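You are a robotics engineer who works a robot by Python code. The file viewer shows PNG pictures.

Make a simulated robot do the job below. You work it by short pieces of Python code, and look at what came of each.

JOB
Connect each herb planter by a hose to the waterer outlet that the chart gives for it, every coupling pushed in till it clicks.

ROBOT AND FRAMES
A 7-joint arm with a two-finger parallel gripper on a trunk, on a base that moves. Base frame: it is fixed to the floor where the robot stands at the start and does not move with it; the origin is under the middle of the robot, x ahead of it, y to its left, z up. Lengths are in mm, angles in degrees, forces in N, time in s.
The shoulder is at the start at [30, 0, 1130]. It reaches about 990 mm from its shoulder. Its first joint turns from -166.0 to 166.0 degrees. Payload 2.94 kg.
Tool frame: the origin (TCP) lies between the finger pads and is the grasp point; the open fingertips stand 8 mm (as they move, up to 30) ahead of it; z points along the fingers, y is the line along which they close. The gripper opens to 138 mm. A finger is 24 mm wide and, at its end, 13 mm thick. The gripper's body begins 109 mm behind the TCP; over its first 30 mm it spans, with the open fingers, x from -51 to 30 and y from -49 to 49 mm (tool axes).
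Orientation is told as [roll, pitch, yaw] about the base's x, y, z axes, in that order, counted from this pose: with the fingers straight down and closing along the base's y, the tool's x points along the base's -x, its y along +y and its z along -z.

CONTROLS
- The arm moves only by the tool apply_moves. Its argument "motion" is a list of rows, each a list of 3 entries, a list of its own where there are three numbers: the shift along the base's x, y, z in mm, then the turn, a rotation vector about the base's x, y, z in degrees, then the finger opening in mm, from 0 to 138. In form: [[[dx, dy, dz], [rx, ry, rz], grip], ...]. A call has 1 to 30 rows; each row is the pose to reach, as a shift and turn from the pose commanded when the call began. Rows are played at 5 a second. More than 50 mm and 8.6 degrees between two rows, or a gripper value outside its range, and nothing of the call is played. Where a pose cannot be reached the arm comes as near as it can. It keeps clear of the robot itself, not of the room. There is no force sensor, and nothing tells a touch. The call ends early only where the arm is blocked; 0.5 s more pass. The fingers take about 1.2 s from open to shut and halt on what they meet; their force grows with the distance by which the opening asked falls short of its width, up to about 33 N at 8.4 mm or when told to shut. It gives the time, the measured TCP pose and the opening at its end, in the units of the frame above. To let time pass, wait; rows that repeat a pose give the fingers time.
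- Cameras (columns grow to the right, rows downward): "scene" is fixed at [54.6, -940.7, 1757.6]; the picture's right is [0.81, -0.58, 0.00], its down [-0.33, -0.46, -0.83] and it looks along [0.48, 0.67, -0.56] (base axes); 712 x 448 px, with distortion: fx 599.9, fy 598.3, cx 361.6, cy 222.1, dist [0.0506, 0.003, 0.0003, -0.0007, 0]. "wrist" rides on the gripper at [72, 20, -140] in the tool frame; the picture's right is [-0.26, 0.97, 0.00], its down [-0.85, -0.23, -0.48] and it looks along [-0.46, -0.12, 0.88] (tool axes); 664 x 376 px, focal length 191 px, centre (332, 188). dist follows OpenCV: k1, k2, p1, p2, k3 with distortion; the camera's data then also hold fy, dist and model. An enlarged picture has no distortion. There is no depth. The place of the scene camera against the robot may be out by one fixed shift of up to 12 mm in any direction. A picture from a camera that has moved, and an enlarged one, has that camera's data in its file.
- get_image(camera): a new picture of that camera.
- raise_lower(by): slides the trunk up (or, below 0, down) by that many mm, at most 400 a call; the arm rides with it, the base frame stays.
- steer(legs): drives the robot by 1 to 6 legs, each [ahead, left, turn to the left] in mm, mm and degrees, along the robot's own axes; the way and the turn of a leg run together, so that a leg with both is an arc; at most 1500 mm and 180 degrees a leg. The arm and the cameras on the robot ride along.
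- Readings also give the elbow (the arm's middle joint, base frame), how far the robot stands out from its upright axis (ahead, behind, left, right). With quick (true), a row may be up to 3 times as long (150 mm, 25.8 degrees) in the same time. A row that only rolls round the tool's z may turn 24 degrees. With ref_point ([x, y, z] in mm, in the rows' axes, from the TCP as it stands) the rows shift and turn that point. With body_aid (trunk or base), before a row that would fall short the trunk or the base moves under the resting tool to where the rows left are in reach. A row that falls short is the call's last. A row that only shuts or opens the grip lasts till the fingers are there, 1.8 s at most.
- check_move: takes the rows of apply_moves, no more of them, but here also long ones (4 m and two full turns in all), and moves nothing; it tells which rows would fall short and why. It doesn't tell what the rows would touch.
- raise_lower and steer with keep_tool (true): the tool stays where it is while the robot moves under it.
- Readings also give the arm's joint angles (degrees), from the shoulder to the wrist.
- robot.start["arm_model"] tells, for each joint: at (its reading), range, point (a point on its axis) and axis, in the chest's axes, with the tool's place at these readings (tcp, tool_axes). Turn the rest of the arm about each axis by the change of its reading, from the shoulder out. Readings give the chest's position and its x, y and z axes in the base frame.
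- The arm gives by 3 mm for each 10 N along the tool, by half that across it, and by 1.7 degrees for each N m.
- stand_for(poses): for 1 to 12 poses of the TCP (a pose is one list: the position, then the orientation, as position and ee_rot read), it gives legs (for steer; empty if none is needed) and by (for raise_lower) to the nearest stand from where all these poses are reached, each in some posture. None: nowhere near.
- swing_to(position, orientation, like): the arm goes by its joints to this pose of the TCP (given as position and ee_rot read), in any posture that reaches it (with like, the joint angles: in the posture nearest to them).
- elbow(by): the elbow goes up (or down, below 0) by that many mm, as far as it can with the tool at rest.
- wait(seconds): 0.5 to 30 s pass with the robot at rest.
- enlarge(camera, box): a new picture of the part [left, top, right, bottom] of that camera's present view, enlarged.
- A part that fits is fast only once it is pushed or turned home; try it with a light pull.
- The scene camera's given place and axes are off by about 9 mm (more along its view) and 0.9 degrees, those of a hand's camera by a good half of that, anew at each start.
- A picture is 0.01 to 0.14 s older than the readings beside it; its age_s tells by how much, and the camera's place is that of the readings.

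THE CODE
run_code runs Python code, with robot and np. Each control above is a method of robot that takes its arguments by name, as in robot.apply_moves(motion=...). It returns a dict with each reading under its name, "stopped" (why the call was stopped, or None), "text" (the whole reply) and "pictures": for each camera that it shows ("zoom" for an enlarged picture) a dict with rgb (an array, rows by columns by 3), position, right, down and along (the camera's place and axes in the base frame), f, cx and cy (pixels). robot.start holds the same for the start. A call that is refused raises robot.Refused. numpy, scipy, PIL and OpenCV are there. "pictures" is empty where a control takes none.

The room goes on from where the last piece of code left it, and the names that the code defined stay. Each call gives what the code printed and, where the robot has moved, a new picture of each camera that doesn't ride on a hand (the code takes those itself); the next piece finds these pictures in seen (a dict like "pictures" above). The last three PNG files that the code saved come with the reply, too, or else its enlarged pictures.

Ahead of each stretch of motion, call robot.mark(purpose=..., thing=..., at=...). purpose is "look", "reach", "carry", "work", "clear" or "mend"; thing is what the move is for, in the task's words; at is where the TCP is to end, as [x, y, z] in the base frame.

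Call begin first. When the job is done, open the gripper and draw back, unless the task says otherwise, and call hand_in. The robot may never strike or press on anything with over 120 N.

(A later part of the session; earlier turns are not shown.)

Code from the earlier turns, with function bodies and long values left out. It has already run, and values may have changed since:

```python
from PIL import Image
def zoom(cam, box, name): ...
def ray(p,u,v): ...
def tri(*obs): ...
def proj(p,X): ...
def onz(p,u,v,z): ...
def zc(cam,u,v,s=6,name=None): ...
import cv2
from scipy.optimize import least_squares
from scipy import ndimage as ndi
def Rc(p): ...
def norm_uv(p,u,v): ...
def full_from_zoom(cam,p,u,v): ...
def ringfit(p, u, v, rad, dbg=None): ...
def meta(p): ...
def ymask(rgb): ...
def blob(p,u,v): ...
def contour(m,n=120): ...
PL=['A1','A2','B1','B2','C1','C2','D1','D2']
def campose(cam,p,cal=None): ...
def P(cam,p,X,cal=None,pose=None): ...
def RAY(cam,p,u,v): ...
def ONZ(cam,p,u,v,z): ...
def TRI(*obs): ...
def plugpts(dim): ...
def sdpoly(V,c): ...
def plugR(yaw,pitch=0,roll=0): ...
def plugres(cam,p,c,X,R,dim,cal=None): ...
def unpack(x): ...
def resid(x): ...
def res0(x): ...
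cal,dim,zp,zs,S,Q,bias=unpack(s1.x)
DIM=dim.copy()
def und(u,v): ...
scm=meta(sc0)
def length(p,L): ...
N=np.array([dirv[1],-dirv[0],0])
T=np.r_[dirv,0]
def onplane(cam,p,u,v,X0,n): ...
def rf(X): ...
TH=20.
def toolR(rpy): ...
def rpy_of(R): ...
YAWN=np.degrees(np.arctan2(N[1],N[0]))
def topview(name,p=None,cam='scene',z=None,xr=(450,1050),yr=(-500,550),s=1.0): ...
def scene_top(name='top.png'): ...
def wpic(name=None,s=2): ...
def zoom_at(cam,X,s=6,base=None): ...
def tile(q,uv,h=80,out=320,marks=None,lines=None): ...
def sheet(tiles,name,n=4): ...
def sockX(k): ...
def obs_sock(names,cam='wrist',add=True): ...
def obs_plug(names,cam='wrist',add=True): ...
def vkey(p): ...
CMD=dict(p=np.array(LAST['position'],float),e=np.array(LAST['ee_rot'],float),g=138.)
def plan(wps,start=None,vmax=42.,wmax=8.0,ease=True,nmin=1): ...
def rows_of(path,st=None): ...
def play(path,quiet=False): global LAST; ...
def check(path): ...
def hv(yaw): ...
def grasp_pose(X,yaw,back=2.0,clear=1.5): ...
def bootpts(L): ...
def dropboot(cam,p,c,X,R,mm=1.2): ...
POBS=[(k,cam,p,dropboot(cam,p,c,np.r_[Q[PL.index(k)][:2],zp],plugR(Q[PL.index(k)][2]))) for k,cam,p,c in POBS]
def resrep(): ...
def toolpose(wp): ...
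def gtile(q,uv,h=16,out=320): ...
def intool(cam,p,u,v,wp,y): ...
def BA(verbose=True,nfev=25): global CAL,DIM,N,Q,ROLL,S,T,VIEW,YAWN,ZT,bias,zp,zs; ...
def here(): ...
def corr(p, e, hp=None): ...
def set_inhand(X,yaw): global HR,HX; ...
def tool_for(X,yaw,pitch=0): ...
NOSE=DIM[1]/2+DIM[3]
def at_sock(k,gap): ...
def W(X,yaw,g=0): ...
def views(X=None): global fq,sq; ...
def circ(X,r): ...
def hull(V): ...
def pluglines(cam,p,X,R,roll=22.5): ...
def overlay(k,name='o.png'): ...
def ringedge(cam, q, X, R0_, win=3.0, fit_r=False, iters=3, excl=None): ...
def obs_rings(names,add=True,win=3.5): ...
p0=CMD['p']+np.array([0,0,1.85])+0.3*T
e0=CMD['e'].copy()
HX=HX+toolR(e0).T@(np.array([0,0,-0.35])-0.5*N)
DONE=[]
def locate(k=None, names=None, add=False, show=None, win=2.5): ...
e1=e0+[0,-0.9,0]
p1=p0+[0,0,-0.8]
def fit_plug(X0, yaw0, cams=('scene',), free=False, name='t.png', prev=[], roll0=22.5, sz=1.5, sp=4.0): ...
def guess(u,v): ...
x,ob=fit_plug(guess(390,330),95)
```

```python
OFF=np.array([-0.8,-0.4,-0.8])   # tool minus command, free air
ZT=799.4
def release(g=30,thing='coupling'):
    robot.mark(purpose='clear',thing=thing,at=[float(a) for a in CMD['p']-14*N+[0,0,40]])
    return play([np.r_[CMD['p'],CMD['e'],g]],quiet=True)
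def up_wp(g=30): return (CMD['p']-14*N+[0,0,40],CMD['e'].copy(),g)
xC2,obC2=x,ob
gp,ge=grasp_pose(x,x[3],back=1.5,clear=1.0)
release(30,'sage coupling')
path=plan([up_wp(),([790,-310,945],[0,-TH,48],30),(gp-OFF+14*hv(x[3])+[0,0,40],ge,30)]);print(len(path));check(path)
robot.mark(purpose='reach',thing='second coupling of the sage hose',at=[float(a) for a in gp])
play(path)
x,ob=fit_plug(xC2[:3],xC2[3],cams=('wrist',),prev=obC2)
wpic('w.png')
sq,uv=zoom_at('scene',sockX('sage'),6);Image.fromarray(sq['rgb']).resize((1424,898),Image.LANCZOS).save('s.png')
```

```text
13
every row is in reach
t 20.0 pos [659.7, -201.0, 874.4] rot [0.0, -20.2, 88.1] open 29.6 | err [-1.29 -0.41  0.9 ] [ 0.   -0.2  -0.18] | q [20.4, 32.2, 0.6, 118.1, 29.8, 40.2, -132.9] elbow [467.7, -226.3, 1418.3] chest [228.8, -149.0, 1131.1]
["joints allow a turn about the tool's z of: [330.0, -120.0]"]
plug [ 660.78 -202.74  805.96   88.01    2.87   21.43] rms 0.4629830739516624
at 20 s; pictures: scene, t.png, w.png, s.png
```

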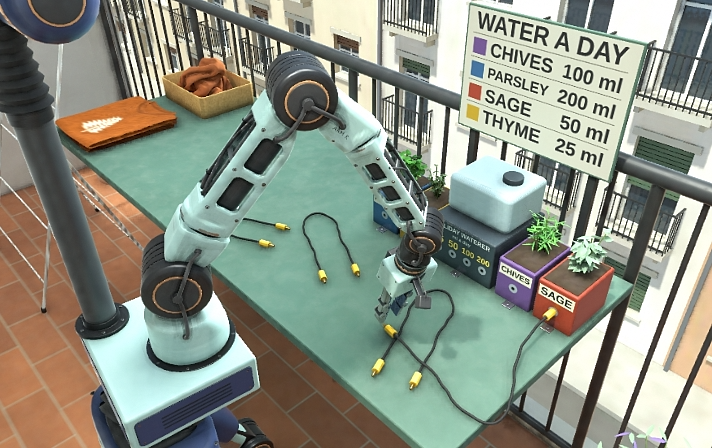

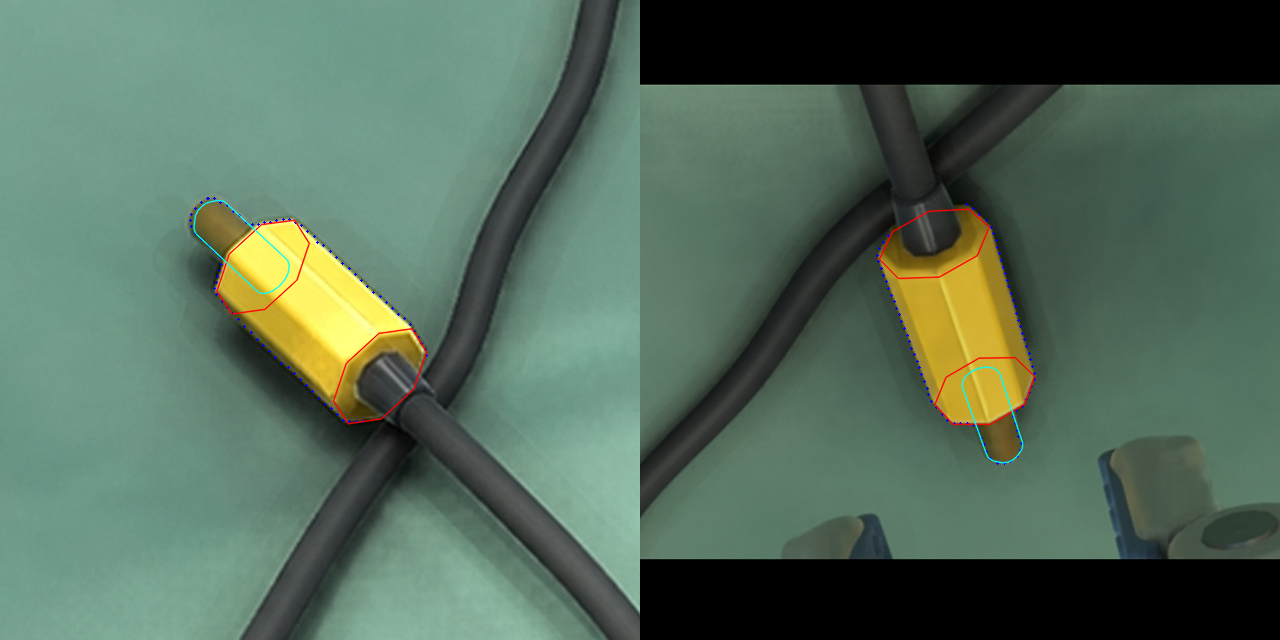

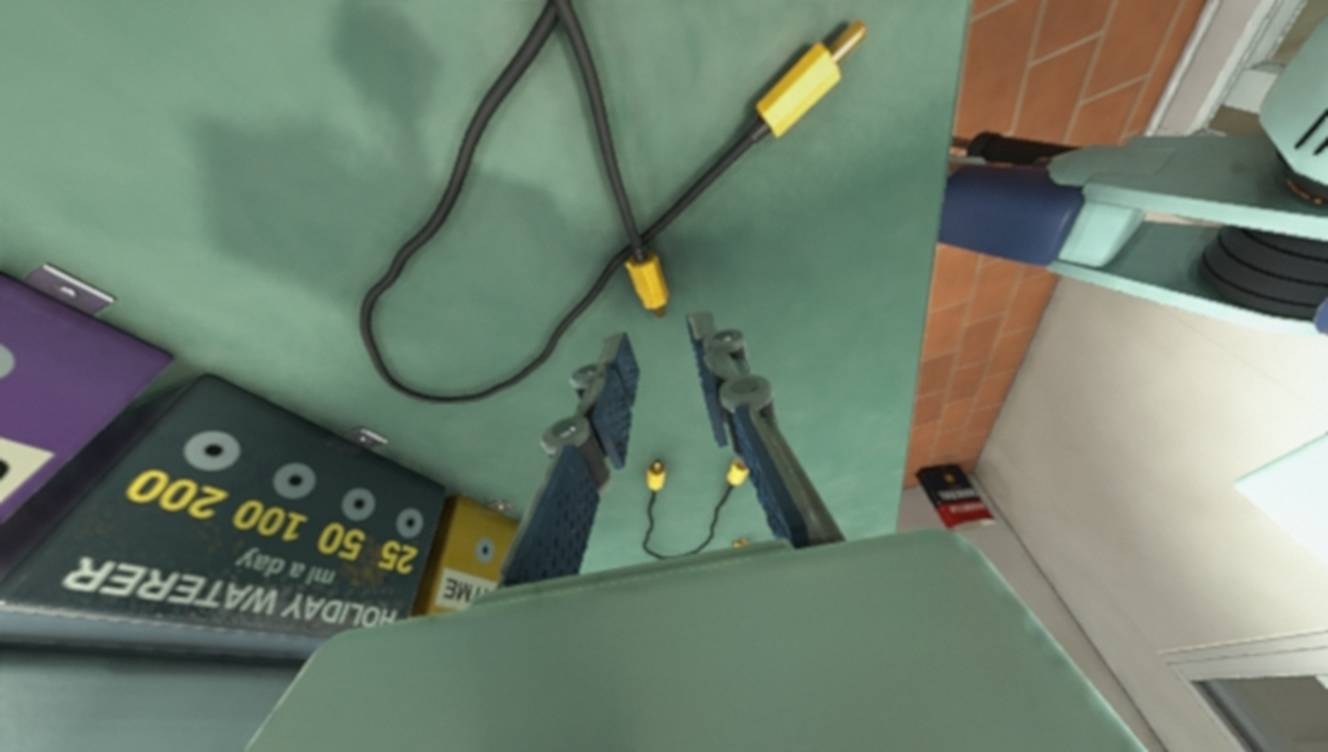

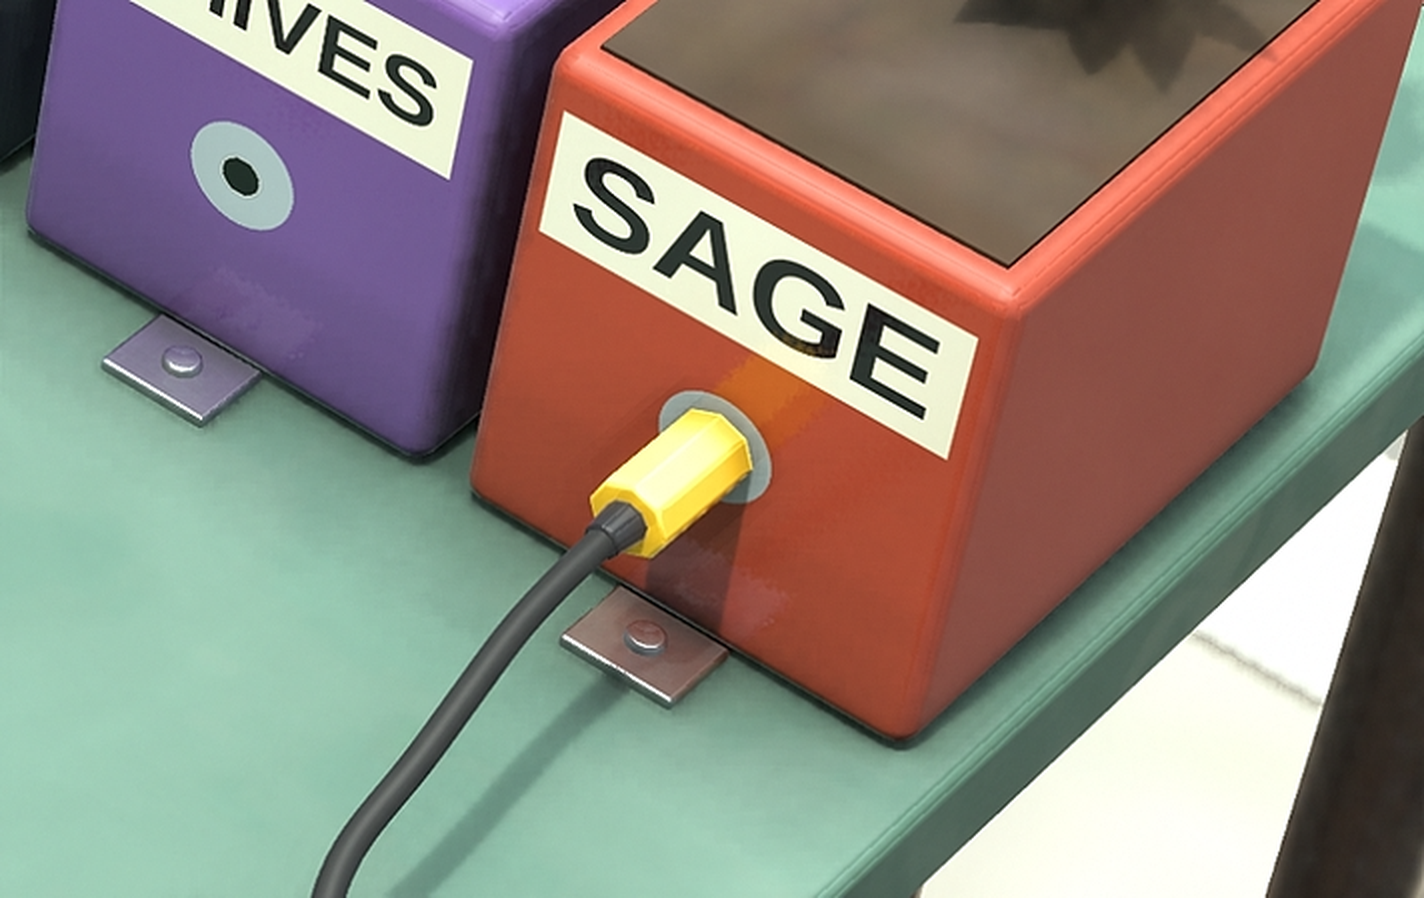

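```python
def seated(k,cam='scene'):
    X=sockX(k)-N*DIM[1]/2;q_,uv=zoom_at(cam,X,6);c=contour(blob(q_,*uv),100)
    c=dropboot(cam,q_,c,X,plugR(YAWN))
    body,_=plugpts(DIM)
    f=lambda x:np.r_[sdpoly(P(cam,q_,body@plugR(YAWN+x[2],x[3],x[1]).T+X-N*x[0]+np.array([0,0,1.])*np.radians(x[3])*DIM[1]/2-T*np.radians(x[2])*DIM[1]/2),c)-bias[int(cam=='wrist')],x[2]/0.5,x[3]/0.5]
    s=min([least_squares(f,[0,r0,0,0],loss='cauchy',f_scale=0.7,diff_step=None,x_scale=[1,10,3,3]) for r0 in (5,22)],key=lambda s:s.cost)
    print(k,'gap,roll,yaw,pitch',s.x,'med',np.median(np.abs(s.fun)))
    return tile(q_,uv,q_['f']*32/((X-q_['position'])@q_['along']),400,lines=pluglines(cam,q_,X,plugR(YAWN),s.x[1])[:2])
seated('sage')
locate(names=['200','100','50','25','thyme'],add=True)
x=(x+xC2)/2;x[2]=zp
gp,ge=grasp_pose(x,x[3],back=1.5,clear=1.2);cp=gp-OFF;h=hv(x[3])
path=[np.r_[cp+14*h+[0,0,24],ge,30],np.r_[cp+14*h+[0,0,8],ge,30],np.r_[cp+12*h+[0,0,0.5],ge,30],np.r_[cp+5*h,ge,30],np.r_[cp,ge,30]]
robot.mark(purpose='reach',thing='second coupling of the sage hose',at=[float(a) for a in gp])
play(path)
views()
```

```text
sage gap,roll,yaw,pitch [-0.22 20.67 -0.31 -0.13] med 0.32992138239130764
  200 [-0.47 -0.09] 90;  100 [-0.72 -0.13] 90;  50 [-0.98 -0.15] 90;  25 [-1.19 -0.23] 90;  thyme [-1.74 -0.22] 87;
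view noise [ 0.66 -0.07 -0.64 -0.04  0.07 -0.05] res [-0.58 -0.5  -0.01 -0.08  0.4   0.09  0.28  0.37  0.55  0.33] 
tool-cmd (N,T,z) [-1.56  0.32  0.61] rpy [ -0.02 -20.13  88.17]
t 21.3 pos [660.5, -214.9, 833.8] rot [-0.1, -20.3, 88.1] open 29.6 | err [-0.37 -0.56  0.1 ] [-0.1  -0.3  -0.05] | q [22.1, 38.0, 0.6, 116.7, 32.2, 36.8, -137.8] elbow [490.6, -243.3, 1392.8] chest [229.4, -148.9, 1129.1]
["joints allow a turn about the tool's z of: [340.0, -110.0]"]
at 21 s; pictures: scene, f.png, s.png
```

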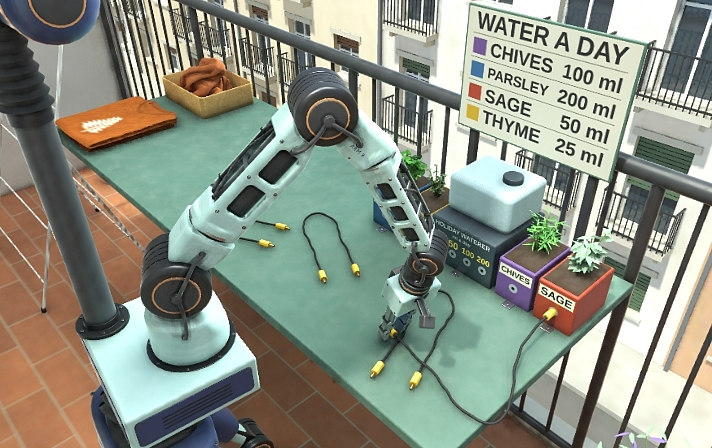

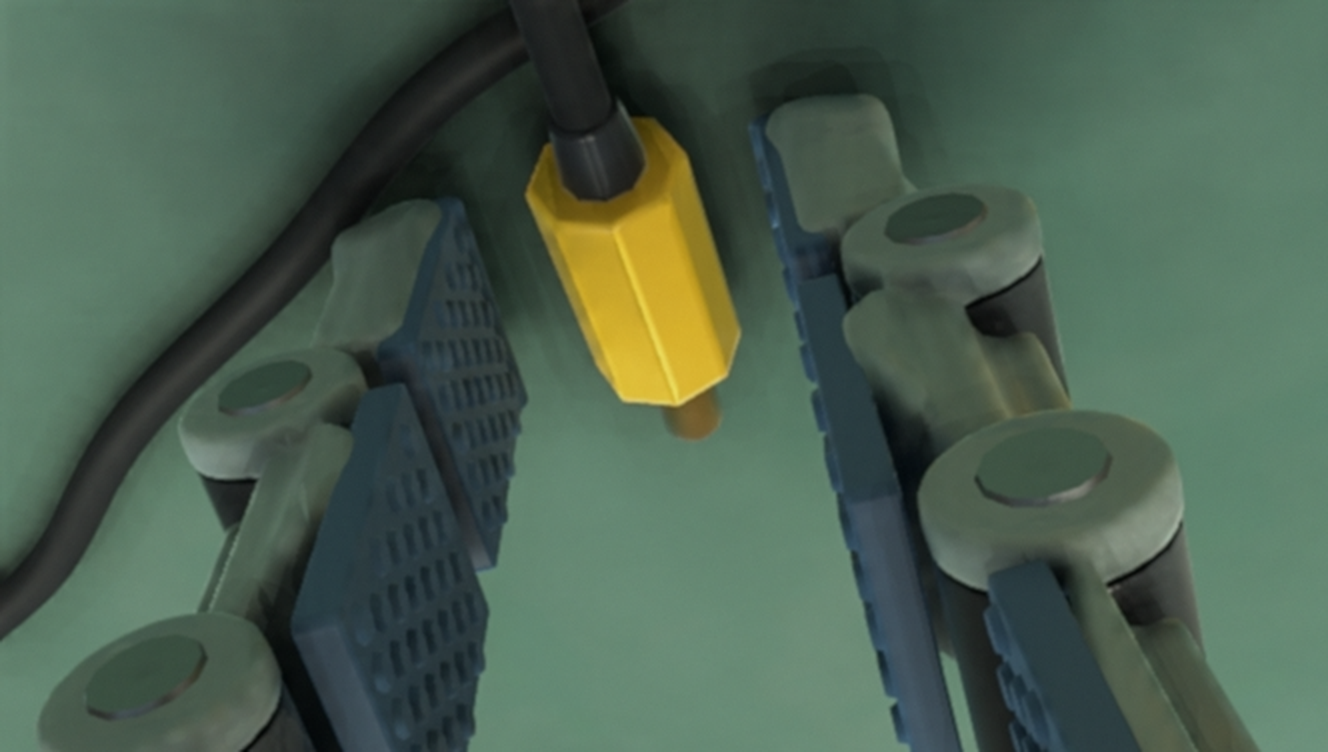

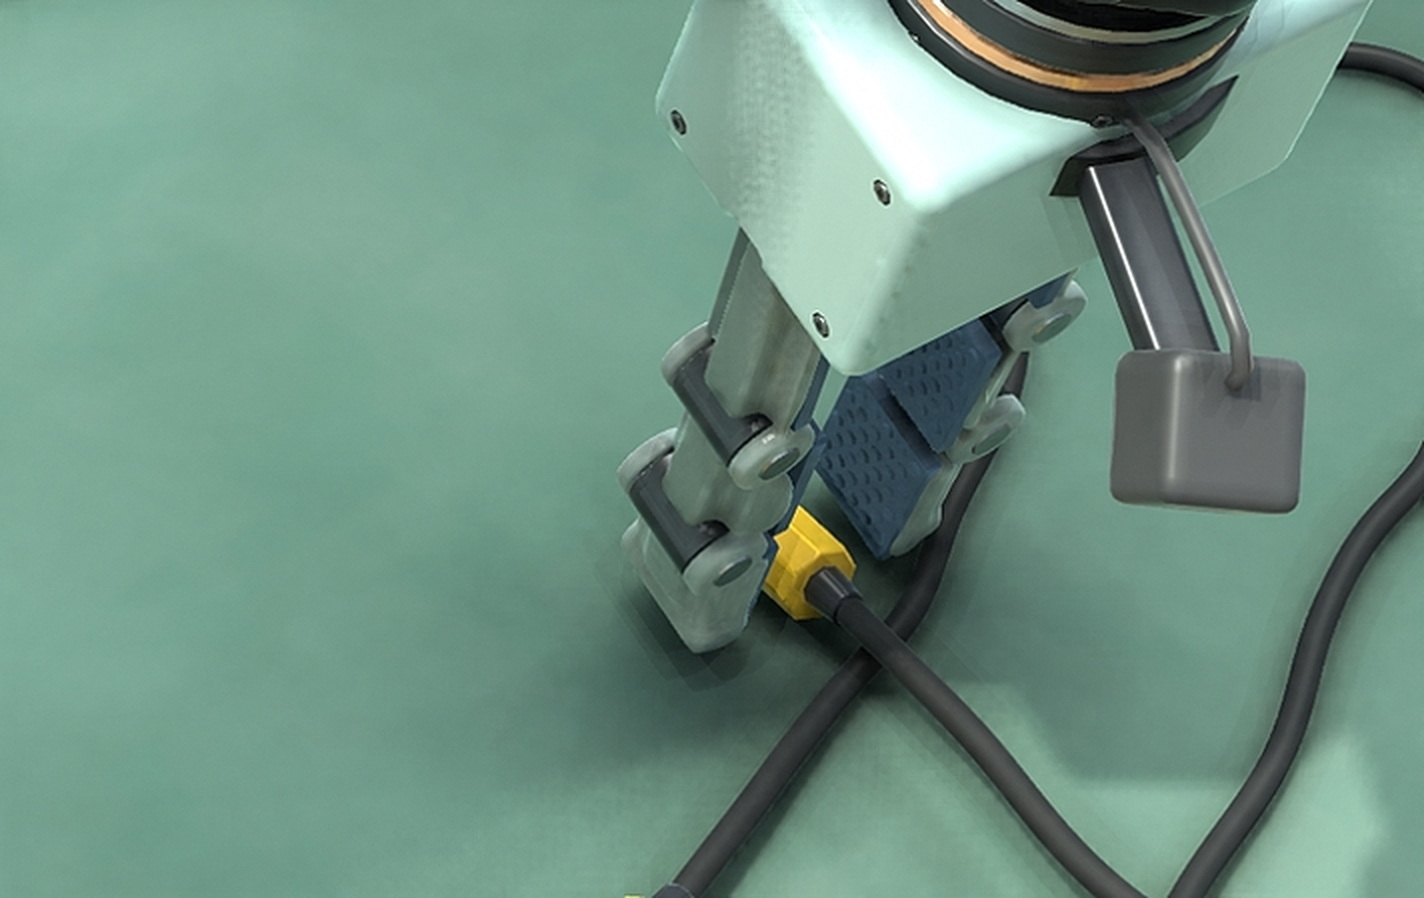

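```python
play([np.r_[CMD['p'],CMD['e'],0]])
def boxpts(xr,yr,zr): return np.array([[a,b_,c] for a in xr for b_ in yr for c in zr],float)
def inhand(prior=None,sig=(3,0.3,1.0,0.3,3,15),name='h.png',update=True,use_scene=True,drop_w=None):
    # plug pose in the tool frame: centre x,y,z, yaw, pitch, roll against the nominal tilt
    global HX,HR,HP
    t,R,wp=here();HR0=toolR([0,-TH,0]).T
    prior=np.array(HP if prior is None else prior,float)
    pose=lambda x:(t+R@x[:3],R@HR0@plugR(*x[3:6]))
    obs=[]
    for cam in (('wrist','scene') if use_scene else ('wrist',)):
        X,Rp=pose(prior);q_,uv=zoom_at(cam,X+Rp[:,0]*4,6,wp);k=q_['f']/((X-q_['position'])@q_['along'])
        body,pin=plugpts(DIM);m=ymask(q_['rgb'])
        roi=np.zeros(m.shape,np.uint8)
        for V in (body,pin): cv2.fillConvexPoly(roi,np.round(hull(P(cam,q_,V@Rp.T+X))).astype(np.int32),1)
        roi=ndi.binary_dilation(roi,iterations=int(3*k));m&=roi
        lab,n=ndi.label(m);cs=[]
        for i in range(1,n+1):
            if (lab==i).sum()>60: cs.append(contour(lab==i,int(np.clip(np.sqrt((lab==i).sum())*2,20,160))))
        if not cs: continue
        c=np.vstack(cs);c=c[ndi.binary_erosion(roi,iterations=2)[np.clip(c[:,1].round().astype(int),0,m.shape[0]-1),np.clip(c[:,0].round().astype(int),0,m.shape[1]-1)]]
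        c=dropboot(cam,q_,c,X,Rp,1.5)
        sgn=np.sign((R.T@(np.array(q_['position'])-t))[1])
        for bx in ([boxpts((-12.5,12.5),(sgn*7.0,sgn*21),(-70,30))]+([boxpts((-17,17),(sgn*10,sgn*28),(-60,8))] if cam=='scene' else [])):
            c=c[sdpoly(P(cam,q_,bx@R.T+t),c)>(0.7 if cam=='wrist' else 2.0)*k]
        if len(c)>=10: obs.append((cam,q_,c,k))
    def f(x):
        X,Rp=pose(x);r=[(x[:6]-prior)/sig,x[6:9]/0.8]
        for cam,q_,c,k in obs:
            r.append((plugres(cam,q_,c,X+(x[6:9] if cam=='scene' else 0),Rp,DIM)-bias[int(cam=='wrist')])/(0.5*k))
        return np.concatenate(r)
    def J(x):
        r0=f(x);return np.array([(f(x+1e-2*e)-r0)/1e-2 for e in np.eye(9)]).T
    s=min([least_squares(f,np.r_[prior[:5],prior[5]+dr,0,0,0],jac=J,loss='soft_l1',f_scale=0.6) for dr in (0,-12,12)],key=lambda s:s.cost);x=s.x
    X,Rp=pose(x);tl=[]
    for cam,q_,c,k in obs: tl.append(tile(q_,P(cam,q_,X+Rp[:,0]*4)[0],k*26,640,marks=[(c,(0,0,255))],lines=pluglines(cam,q_,X+(x[6:9] if cam=='scene' else 0),Rp,0)))
    sheet(tl,name,len(tl))
    print('inhand',x[:6],'prior',prior,'scene shift',x[6:],'rms',np.sqrt(np.mean(s.fun[9:]**2)),[len(o[2]) for o in obs])
    if update: HP=x[:6].copy();HX=x[:3].copy();HR=HR0@plugR(x[3],x[4],0)
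    return x
def prior_from(X,pitch=0,roll=21):
    R=toolR(CMD['e']);v=R.T@(np.array(X)-(CMD['p']+OFF));return np.r_[v[0],0,v[2],0,pitch,roll]
inhand(prior_from(x[:3],1.5))
```

```text
t 22.0 pos [660.1, -214.8, 833.4] rot [0.0, -20.3, 88.1] open 15.9 | err [-0.77 -0.46 -0.3 ] [ 0.   -0.3  -0.05] | q [22.1, 38.1, 0.6, 116.7, 32.2, 36.7, -137.9] elbow [491.7, -242.6, 1389.5] chest [229.5, -148.8, 1129.1]
["joints allow a turn about the tool's z of: [340.0, -110.0]"]
inhand [-0.63  0.16 28.39  0.09  3.23 25.19] prior [-2.3   0.   28.07  0.    1.5  21.  ] scene shift [0. 0. 0.] rms 0.2944229135305733 [58]
at 22 s; pictures: scene, h.png
```

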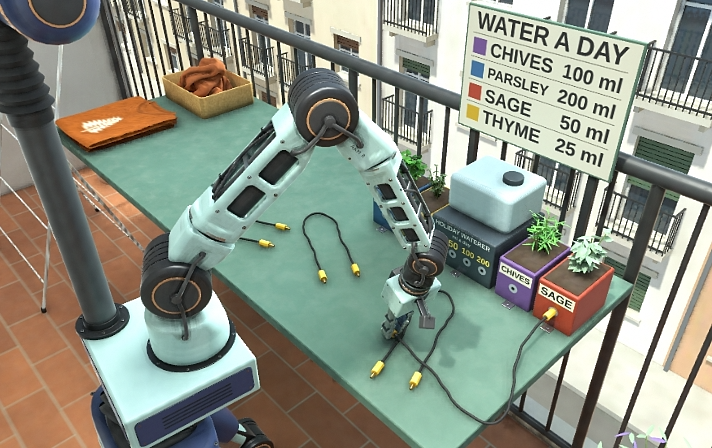

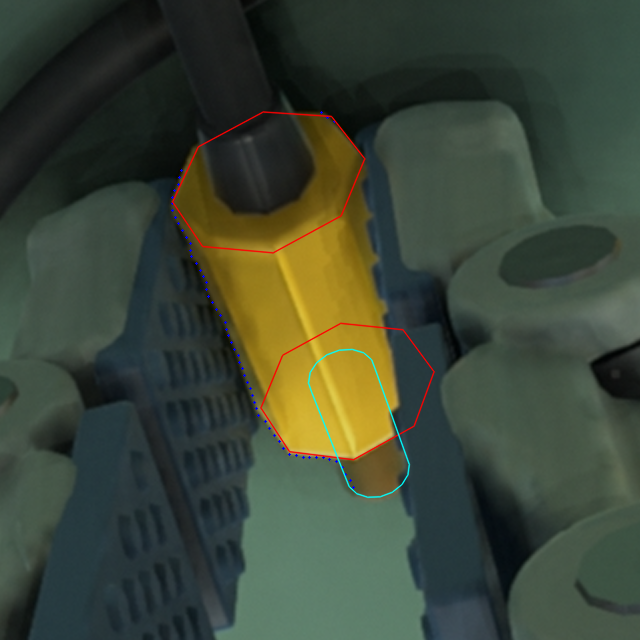

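```python
import types
_src=r'''
def inhand(prior=None,sig=(3,0.3,1.0,0.3,3,15),name='h.png',update=True,use_scene=True):
    global HX,HR,HP
    t,R,wp=here();HR0=toolR([0,-TH,0]).T
    prior=np.array(HP if prior is None else prior,float)
    pose=lambda x:(t+R@x[:3],R@HR0@plugR(*x[3:6]))
    obs=[]
    for cam in (('wrist','scene') if use_scene else ('wrist',)):
        X,Rp=pose(prior);q_,uv=zoom_at(cam,X+Rp[:,0]*4,6,wp);k=q_['f']/((X-q_['position'])@q_['along'])
        body,pin=plugpts(DIM);m=ymask(q_['rgb'])
        roi=np.zeros(m.shape,np.uint8)
        for V in (body,pin): cv2.fillConvexPoly(roi,np.round(hull(P(cam,q_,V@Rp.T+X))).astype(np.int32),1)
        roi=ndi.binary_dilation(roi,iterations=int(3*k));m&=roi
        lab,n=ndi.label(m);cs=[]
        for i in range(1,n+1):
            if (lab==i).sum()>60: cs.append(contour(lab==i,int(np.clip(np.sqrt((lab==i).sum())*2,20,200))))
        if not cs: continue
        c=np.vstack(cs);c=c[ndi.binary_erosion(roi,iterations=2)[np.clip(c[:,1].round().astype(int),0,m.shape[0]-1),np.clip(c[:,0].round().astype(int),0,m.shape[1]-1)]]
        c=dropboot(cam,q_,c,X,Rp,1.5)
        sgn=np.sign((R.T@(np.array(q_['position'])-t))[1])
        if cam=='wrist':
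            e0_,e1_=P(cam,q_,np.array([[12,7.9,30],[12,7.9,-35.]])@R.T+t);nn=np.array([e1_[1]-e0_[1],e0_[0]-e1_[0]]);nn/=np.linalg.norm(nn)
            im=q_['rgb'].astype(float);fing=ndi.binary_opening((im[...,2]>im[...,0]+12)&(im[...,2]>im[...,1]-2),iterations=1)
            xx=np.clip(c[:,0].round().astype(int),0,m.shape[1]-6);yy=np.clip(c[:,1].round().astype(int),0,m.shape[0]-1)
            right=np.any([fing[yy,xx+j] for j in range(1,6)],axis=0)
            a0,a1=P(cam,q_,np.array([X-Rp[:,0]*14,X+Rp[:,0]*28]));side=np.cross(np.r_[a1-a0,0],np.c_[c-a0,np.zeros(len(c))])[:,2]<0
            c=c[~(right&side)]
        else:
            for bx in [boxpts((-12.5,12.5),(sgn*7.0,sgn*21),(-70,30)),boxpts((-17,17),(sgn*10,sgn*28),(-60,8))]:
                c=c[sdpoly(P(cam,q_,bx@R.T+t),c)>1.5*k]
        if len(c)>=10: obs.append((cam,q_,c,k))
    def f(x):
        X,Rp=pose(x);r=[(x[:6]-prior)/sig,x[6:9]/0.8]
        for cam,q_,c,k in obs:
            r.append((plugres(cam,q_,c,X+(x[6:9] if cam=='scene' else 0),Rp,DIM)-bias[int(cam=='wrist')])/(0.5*k))
        return np.concatenate(r)
    def J(x):
        r0=f(x);return np.array([(f(x+1e-2*e)-r0)/1e-2 for e in np.eye(9)]).T
    s=min([least_squares(f,np.r_[prior[:5],prior[5]+dr,0,0,0],jac=J,loss='cauchy',f_scale=0.6) for dr in (0,-12,12)],key=lambda s:s.cost);x=s.x
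    X,Rp=pose(x);tl=[]
    for cam,q_,c,k in obs: tl.append(tile(q_,P(cam,q_,X+Rp[:,0]*4)[0],k*26,640,marks=[(c,(0,0,255))],lines=pluglines(cam,q_,X+(x[6:9] if cam=='scene' else 0),Rp,0)))
    sheet(tl,name,len(tl))
    print('inhand',x[:6],'prior',prior,'scene shift',x[6:],'rms',np.sqrt(np.mean(s.fun[9:]**2)),[len(o[2]) for o in obs])
    if update: HP=x[:6].copy();HX=x[:3].copy();HR=HR0@plugR(x[3],x[4],0)
    return x
'''
exec(_src)
pr=prior_from(x[:3],1.5);pr[0]=-1
inhand(pr)
```

```text
inhand [-0.61  0.13 28.31  0.13  3.3  25.21] prior [-1.    0.   28.07  0.    1.5  21.  ] scene shift [0. 0. 0.] rms 0.29274615935372905 [83]
at 22 s; pictures: h.png
```

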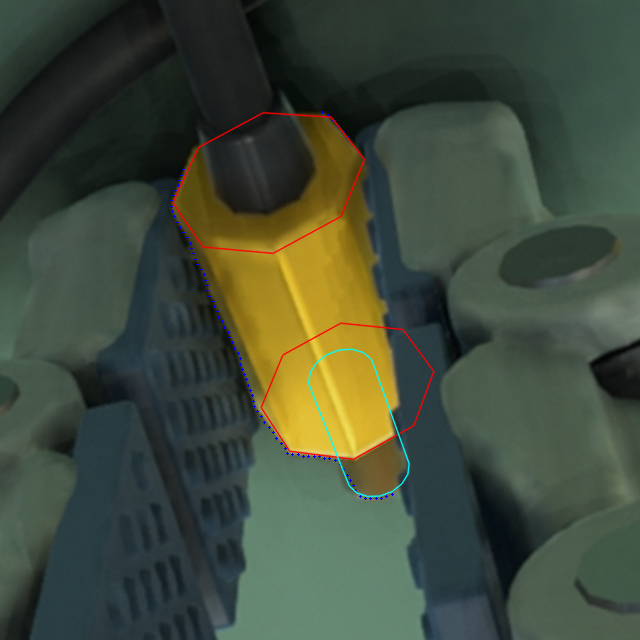

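```python
t,R,wp=here();fq=zc('wrist',334,184,5);Image.fromarray(fq['rgb']).resize((1328,752),Image.LANCZOS).save('f.png')
HR0=toolR([0,-TH,0]).T
def verts(x,z,pitch,roll=0):
    r=DIM[0]/2/np.cos(np.pi/8);V=np.array([[-DIM[1]/2,0,r],[DIM[1]/2,0,r],[NOSE-0.6,0,2.6]])
    return P('wrist',fq,(V@(HR0@plugR(0,pitch,roll)).T+[x,0,z])@R.T+t)*2+0.5
for a in [(-3.2,27.5,0),(-3.2,27.5,3),(-0.6,28.3,0),(-0.6,28.3,3.3)]:
    v=verts(*a);print(a,v.ravel(),np.linalg.norm(v[1]-v[0]),np.linalg.norm(v[2]-v[0]))
for k in ['C1','C2','D1','B2']:
    ob_=[(cam,p,c) for kk,cam,p,c in POBS if kk==k];x0=np.r_[Q[PL.index(k)][:2],zp,Q[PL.index(k)][2],0,21]
    for sel in (ob_,ob_[-1:]):
        f=lambda x:np.concatenate([[(x[2]-zp)/0.5],x[6:].ravel()/1.0]+[plugres(cam,p,c+x[6+2*i:8+2*i]*3,x[:3],plugR(*x[3:6]),DIM)-bias[int(cam=='wrist')] for i,(cam,p,c) in enumerate(sel)])
        xx=np.r_[x0,np.zeros(2*len(sel))]
        Jf=lambda x:np.array([(f(x+1e-2*e)-f(x))/1e-2 for e in np.eye(len(x))]).T
        print(k,len(sel),least_squares(f,xx,jac=Jf,loss='soft_l1').x[:6])
```

```text
(-3.2, 27.5, 0) [614.8  262.28 681.92 443.27 703.54 479.54] 193.04311270338619 234.6822416892069
(-3.2, 27.5, 3) [616.62 270.63 682.05 440.46 702.29 470.58] 181.9979997379862 217.53420756698594
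(-0.6, 28.3, 0) [607.38 234.28 675.43 418.59 697.5  456.47] 196.4695519943683 239.77599695865618
(-0.6, 28.3, 3.3) [609.39 243.47 675.59 415.57 696.15 446.7 ] 184.3925238095699 220.97816573755483
C1 4 [ 657.81 -116.22  807.38  140.64    2.15   13.94]
C1 1 [ 657.68 -116.01  807.32  140.55    3.18   16.92]
C2 4 [ 600.15 -203.7   807.39  155.9     2.48   21.37]
C2 1 [ 599.94 -203.51  807.23  155.9     2.86   22.02]
D1 4 [ 576.95 -266.24  807.25 -152.06    0.04   20.35]
D1 1 [ 577.07 -266.09  807.18 -152.11   -0.     20.36]
B2 4 [ 721.55   14.69  807.1  -110.06   -0.35   23.04]
B2 1 [ 721.09   15.36  807.09 -110.07   -0.2    22.23]
at 22 s; pictures: f.png
```

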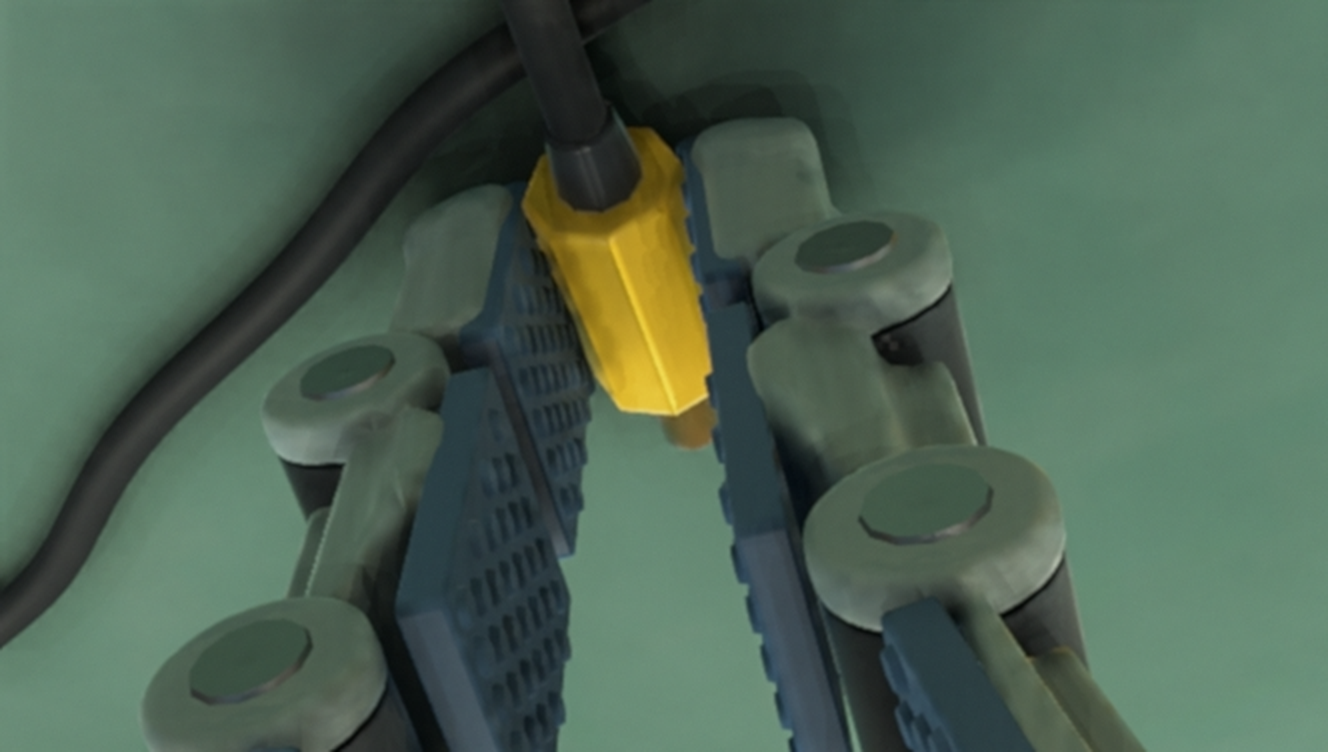

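```python
BA()
pr=prior_from(np.r_[x[:2],zp+0.7],2.8);pr[0]=-0.5;inhand(pr,sig=(3,0.3,0.5,0.3,2,15),use_scene=False)
def plug_now(): R=toolR(CMD['e']);return CMD['p']+OFF+R@HX
def Wc(X,yaw,g=0): p,e=tool_for(X,yaw);return (p-OFF,e,g)
def pre_wp(k,gap=10): return Wc(sockX(k)-N*(NOSE+gap),YAWN)
X=plug_now()
path=plan([Wc(X+[4,4,45],85),Wc([750,-150,880],45),Wc(sockX('50')-N*(NOSE+55)+[0,-3,8],YAWN+2),pre_wp('50')],vmax=36,wmax=7.5);print(len(path));check(path)
robot.mark(purpose='carry',thing='second coupling of the sage hose, to the 50 ml outlet',at=[float(a) for a in path[-1,:3]])
play(path)
inhand(sig=(0.7,0.3,0.5,0.3,1,10));tip=locate('50',add=True);overlay('50')
```

```text
cal [  6.88   9.28 -12.08   0.04   0.58  -0.47   0.31   0.13  -8.85  -0.14
   0.23   0.24] dim [14.76 27.39  6.11 13.58] zp 807.0122389459681 zs 843.7927862635581 bias [0.44 1.2 ] roll 21.104953459544273 cost 88.71590902985734 1586 yawN 6.825109979454884
[[ 894.1   906.36  916.75  922.08  927.43  932.78  943.19  955.43]
 [ 119.75   17.31  -69.52 -114.15 -158.84 -203.48 -290.36 -392.67]]
[[ 594.54  666.92  643.44  722.39  658.49  600.91  577.52  616.92]
 [ 243.76  286.25   43.43   14.61 -116.33 -204.14 -266.65 -337.55]
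 [ -59.32  -59.1  -110.25 -110.15  141.53  156.16 -152.12 -151.04]]
sd [1.38 1.21 1.13 0.03 0.05 0.08 0.25 0.27 0.4  0.06 0.06 0.06 0.14 0.18
 0.19 0.14 0.52 0.53 0.63 0.57]
[ 343.9  -95.7 1426. ] [-0.16  0.14  0.02 -0.01 -0.05  0.04]
[ 572.2 -245.6 1426.2] [ 0.14  0.03 -0.24  0.01  0.06 -0.04]
[ 636.8 -315.6  980.2] [ 0.37 -0.03 -0.28 -0.01  0.03 -0.02]
[ 748.  -213.2  984.6] [-0.36 -0.26 -0.46  0.01 -0.01  0.03]
[ 783.6 -393.2  974. ] [-0.23 -0.43  0.6   0.03 -0.06  0.01]
[ 800.8 -391.8  975.9] [ 0.55 -0.26 -0.49  0.02  0.05 -0.02]
inhand [-0.38  0.27 27.76  0.09  3.63 25.43] prior [-0.5   0.   27.69  0.    2.8  21.  ] scene shift [0. 0. 0.] rms 0.31418872140727516 [82]
14
every row is in reach
t 25.3 pos [874.8, -120.0, 869.9] rot [-0.1, -23.6, 6.8] open 15.9 | err [ 0.27 -0.2   0.02] [-0.11  0.03  0.06] | q [-19.1, 44.4, -22.7, 100.2, 51.7, 20.6, -47.5] elbow [521.5, -73.8, 1364.2] chest [230.2, -149.4, 1129.5]
["joints allow a turn about the tool's z of: [230.0, -220.0]"]
inhand [-0.42  0.29 27.73  0.61  3.78 28.7 ] prior [-0.38  0.27 27.76  0.09  3.63 25.43] scene shift [-0.49  0.1  -1.81] rms 0.37721315772475483 [82, 10]
  parsley [-1.15  1.89] 90;  thyme [-0.28  1.79] 90;  25 [0.26 1.71] 81;  50 [0.5  1.69] 45;  100 [-1.21 -2.34] 18;  200 [1.04 1.57] 90;  chives [1.62 1.5 ] 90;
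view noise [-0.67 -0.9  -0.32  0.08 -0.02 -0.05] res [ 0.27 -0.21 -0.49  0.05 -0.11 -0.04  0.1  -0.12  0.22 -0.03 -0.22  0.03] 
tool-cmd (N,T,z) [-0.3   1.06 -0.35] rpy [  0.   -23.51   6.8 ]
TIP along,side,up [-9.49  1.67  0.35] axis side,up deg [ 0.58 -0.27]
tip along,side,up [-8.36  2.07  1.16] axis side,up deg [ 0.56 -0.18]
at 26 s; pictures: scene, h.png, o.png
```

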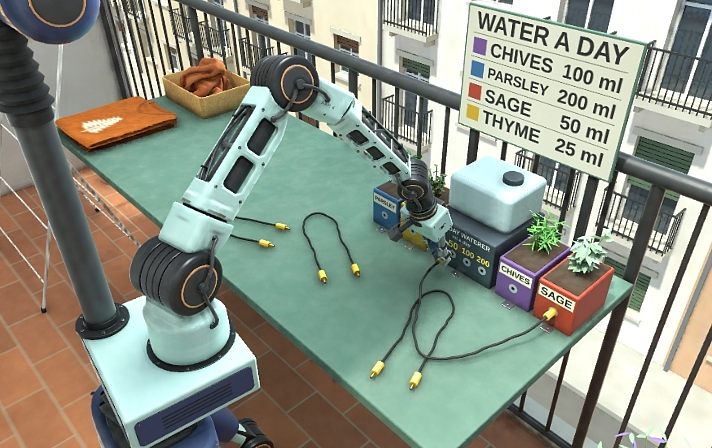

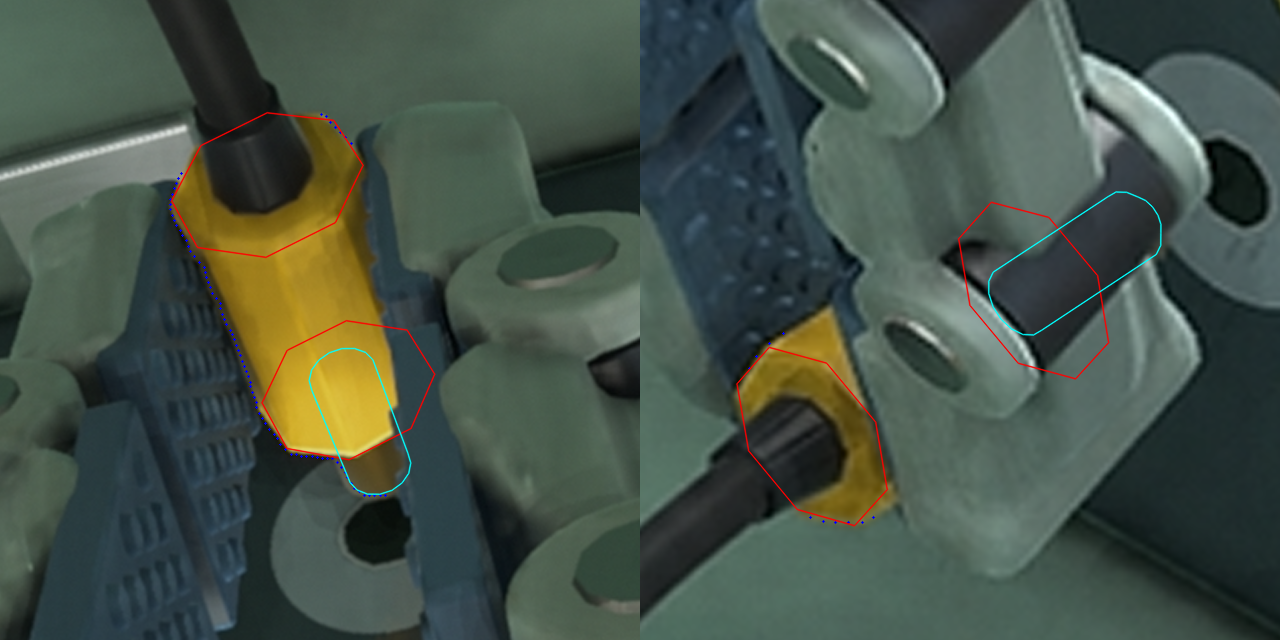

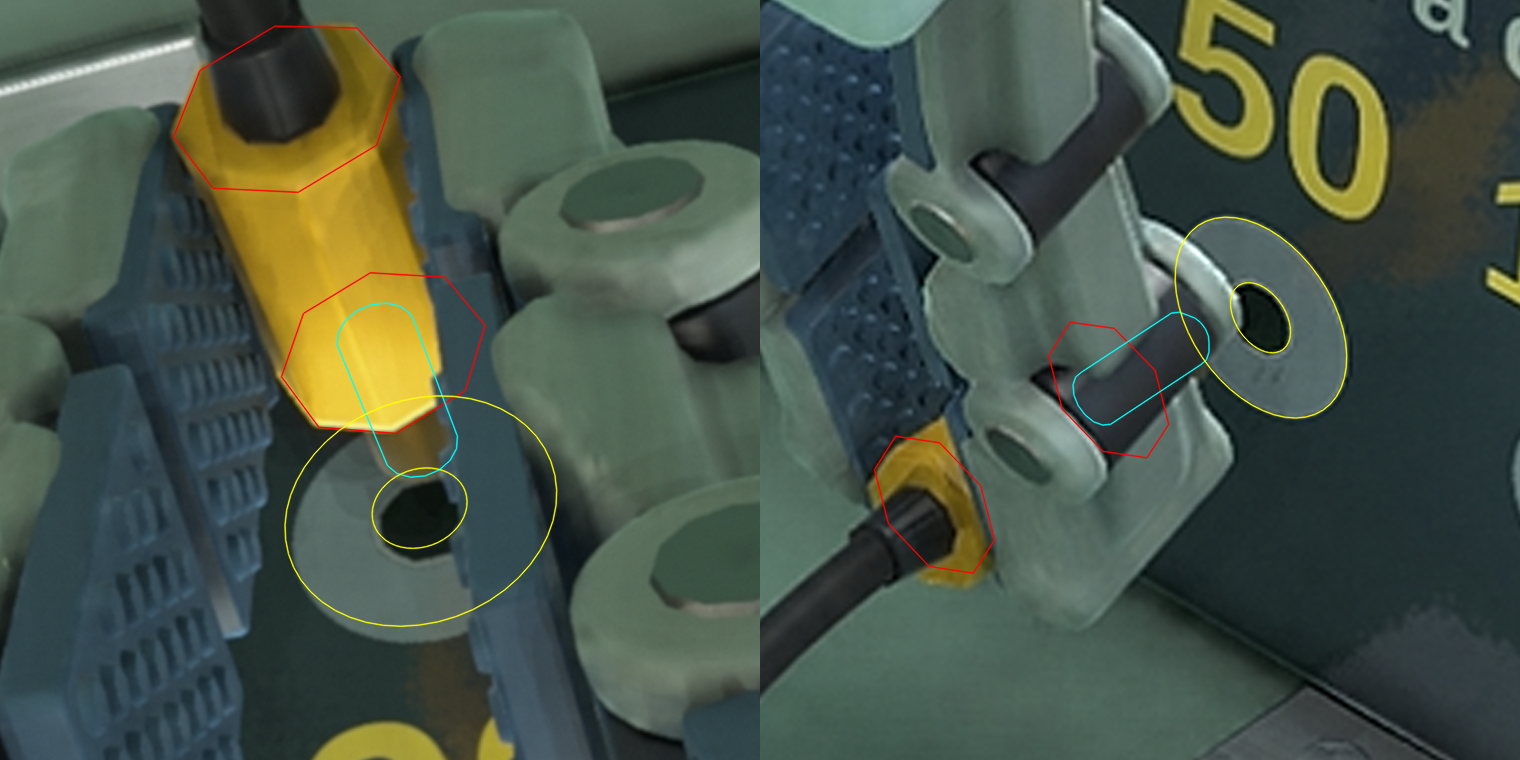

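```python
def center_hp():
    global HP,HX,HR
    HP[1]=0;HP[3]=0;HX=HP[:3].copy();HR=toolR([0,-TH,0]).T@plugR(0,HP[4],0)
center_hp()
def enter(k,tip,thing,depth=5.0):
    global p0,e0,D0
    p0=CMD['p']-tip[1]*T-[0,0,tip[2]]-tip[0]*N;e0=CMD['e'].copy()   # command with the tip at the face
    robot.mark(purpose='work',thing=thing,at=[float(a) for a in p0+N*14])
    ds=[tip[0]*0.5,-1.0,2.2,depth]
    play([np.r_[p0+N*d,e0,0] for d in ds])
    out=locate(k);overlay(k);return out
tip=locate('50')
tip=enter('50',tip,'second coupling of the sage hose, push into the 50 ml outlet')
```

```text
parsley [-1.15  1.89] 90;  thyme [-0.28  1.79] 90;  25 [0.26 1.71] 81;  50 [0.49 1.7 ] 45;  100 [-1.22 -2.28] 17;  200 [1.04 1.57] 90;  chives [1.62 1.51] 90;
view noise [-0.67 -0.9  -0.32  0.08 -0.02 -0.05] res [ 0.28 -0.21 -0.51  0.06 -0.1  -0.04  0.11 -0.13  0.23 -0.02 -0.23  0.02] 
tool-cmd (N,T,z) [-0.3   1.06 -0.35] rpy [  0.01 -23.51   6.8 ]
TIP along,side,up [-9.49  1.09  0.35] axis side,up deg [-0.02 -0.27]
t 27.1 pos [888.3, -120.2, 869.1] rot [-0.1, -23.5, 6.9] open 15.9 | err [-0.75 -1.04 -0.43] [-0.11  0.13  0.16] | q [-19.4, 46.1, -23.8, 97.0, 50.6, 22.6, -45.7] elbow [529.5, -70.8, 1358.5] chest [230.0, -149.4, 1129.5]
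["joints allow a turn about the tool's z of: [230.0, -220.0]"]
  parsley [ 0.57 -0.02] 89;  thyme [ 0.75 -0.02] 87;  25 [ 0.7  -0.03] 90;  50 [-0.01 -0.25] 21;  100 [ 0.46 -0.07] 39;  200 [ 0.48 -0.04] 89;  chives [ 0.38 -0.07] 79;
view noise [-0.71  0.18  0.2   0.    0.03 -0.  ] res [ 0.4  -0.07 -0.67  0.13 -0.4   0.06  0.35 -0.01  0.21 -0.1   0.    0.06] 
tool-cmd (N,T,z) [-2.36  0.68 -0.26] rpy [ -0.   -23.47   6.83]
TIP along,side,up [ 2.92 -0.36  0.06] axis side,up deg [ 0.01 -0.3 ]
tip along,side,up [2.81 0.27 0.11] axis side,up deg [-0.02 -0.31]
at 27 s; pictures: scene, o.png
```

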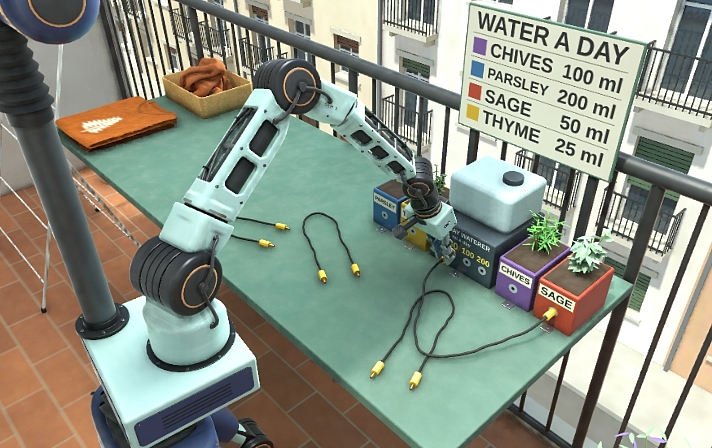

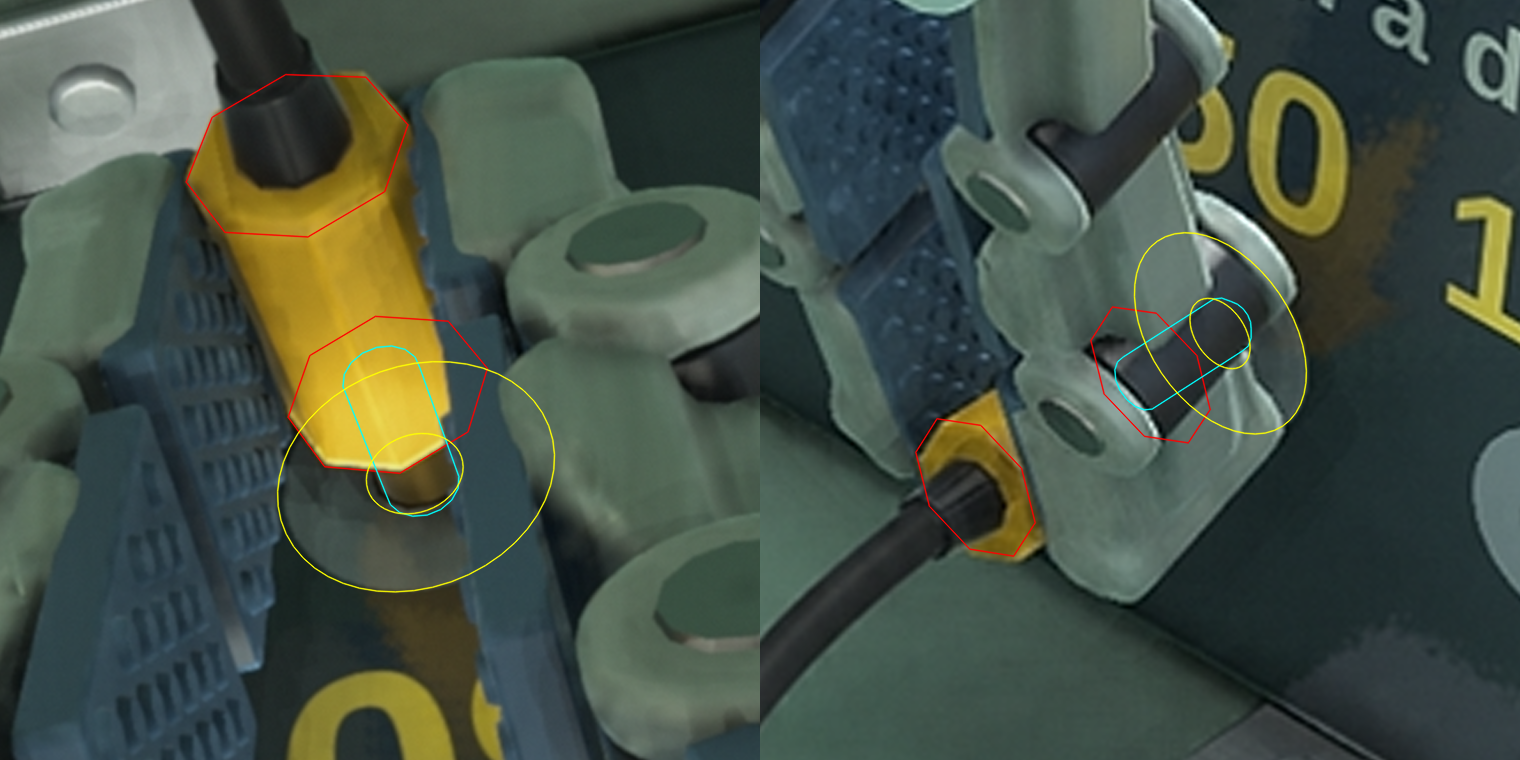

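```python
def press(k,dmax=22.0):
    play([np.r_[p0+N*d-[0,0,0.4*w],e0+[0,-0.85*w,0],0] for d,w in ((9,0.3),(13,0.6),(17,0.9),(20,1),(dmax,1))])
    out=locate(k);overlay(k);return out
tip=press('50')
```

```text
t 28.2 pos [898.1, -117.9, 869.3] rot [0.2, -23.1, 6.9] open 15.9 | err [-7.83 -0.76  0.17] [0.19 1.38 0.16] | q [-19.7, 48.0, -24.9, 93.8, 49.6, 24.9, -43.7] elbow [536.7, -67.3, 1347.7] chest [227.1, -149.8, 1129.1]
["joints allow a turn about the tool's z of: [230.0, -220.0]"]
  parsley [-0.41 -1.19] 90;  thyme [ 0.18 -1.02] 90;  25 [ 0.48 -0.87] 90;  50 [-1.73 -1.95] 18;  100 [ 0.73 -0.71] 53;  200 [ 0.91 -0.63] 90;  chives [ 1.25 -0.49] 88;
view noise [-0.81  0.72 -1.18 -0.01  0.08  0.08] res [ 0.61 -0.02 -0.65  0.24 -0.3   0.13  0.12 -0.06  0.12 -0.09 -0.13 -0.02] 
tool-cmd (N,T,z) [-8.3   0.56  0.11] rpy [  0.21 -23.17   6.82]
TIP along,side,up [13.85 -0.35 -0.17] axis side,up deg [ 0.08 -0.6 ]
tip along,side,up [14.42  0.18 -1.46] axis side,up deg [ 0.06 -0.64]
at 28 s; pictures: scene, o.png
```

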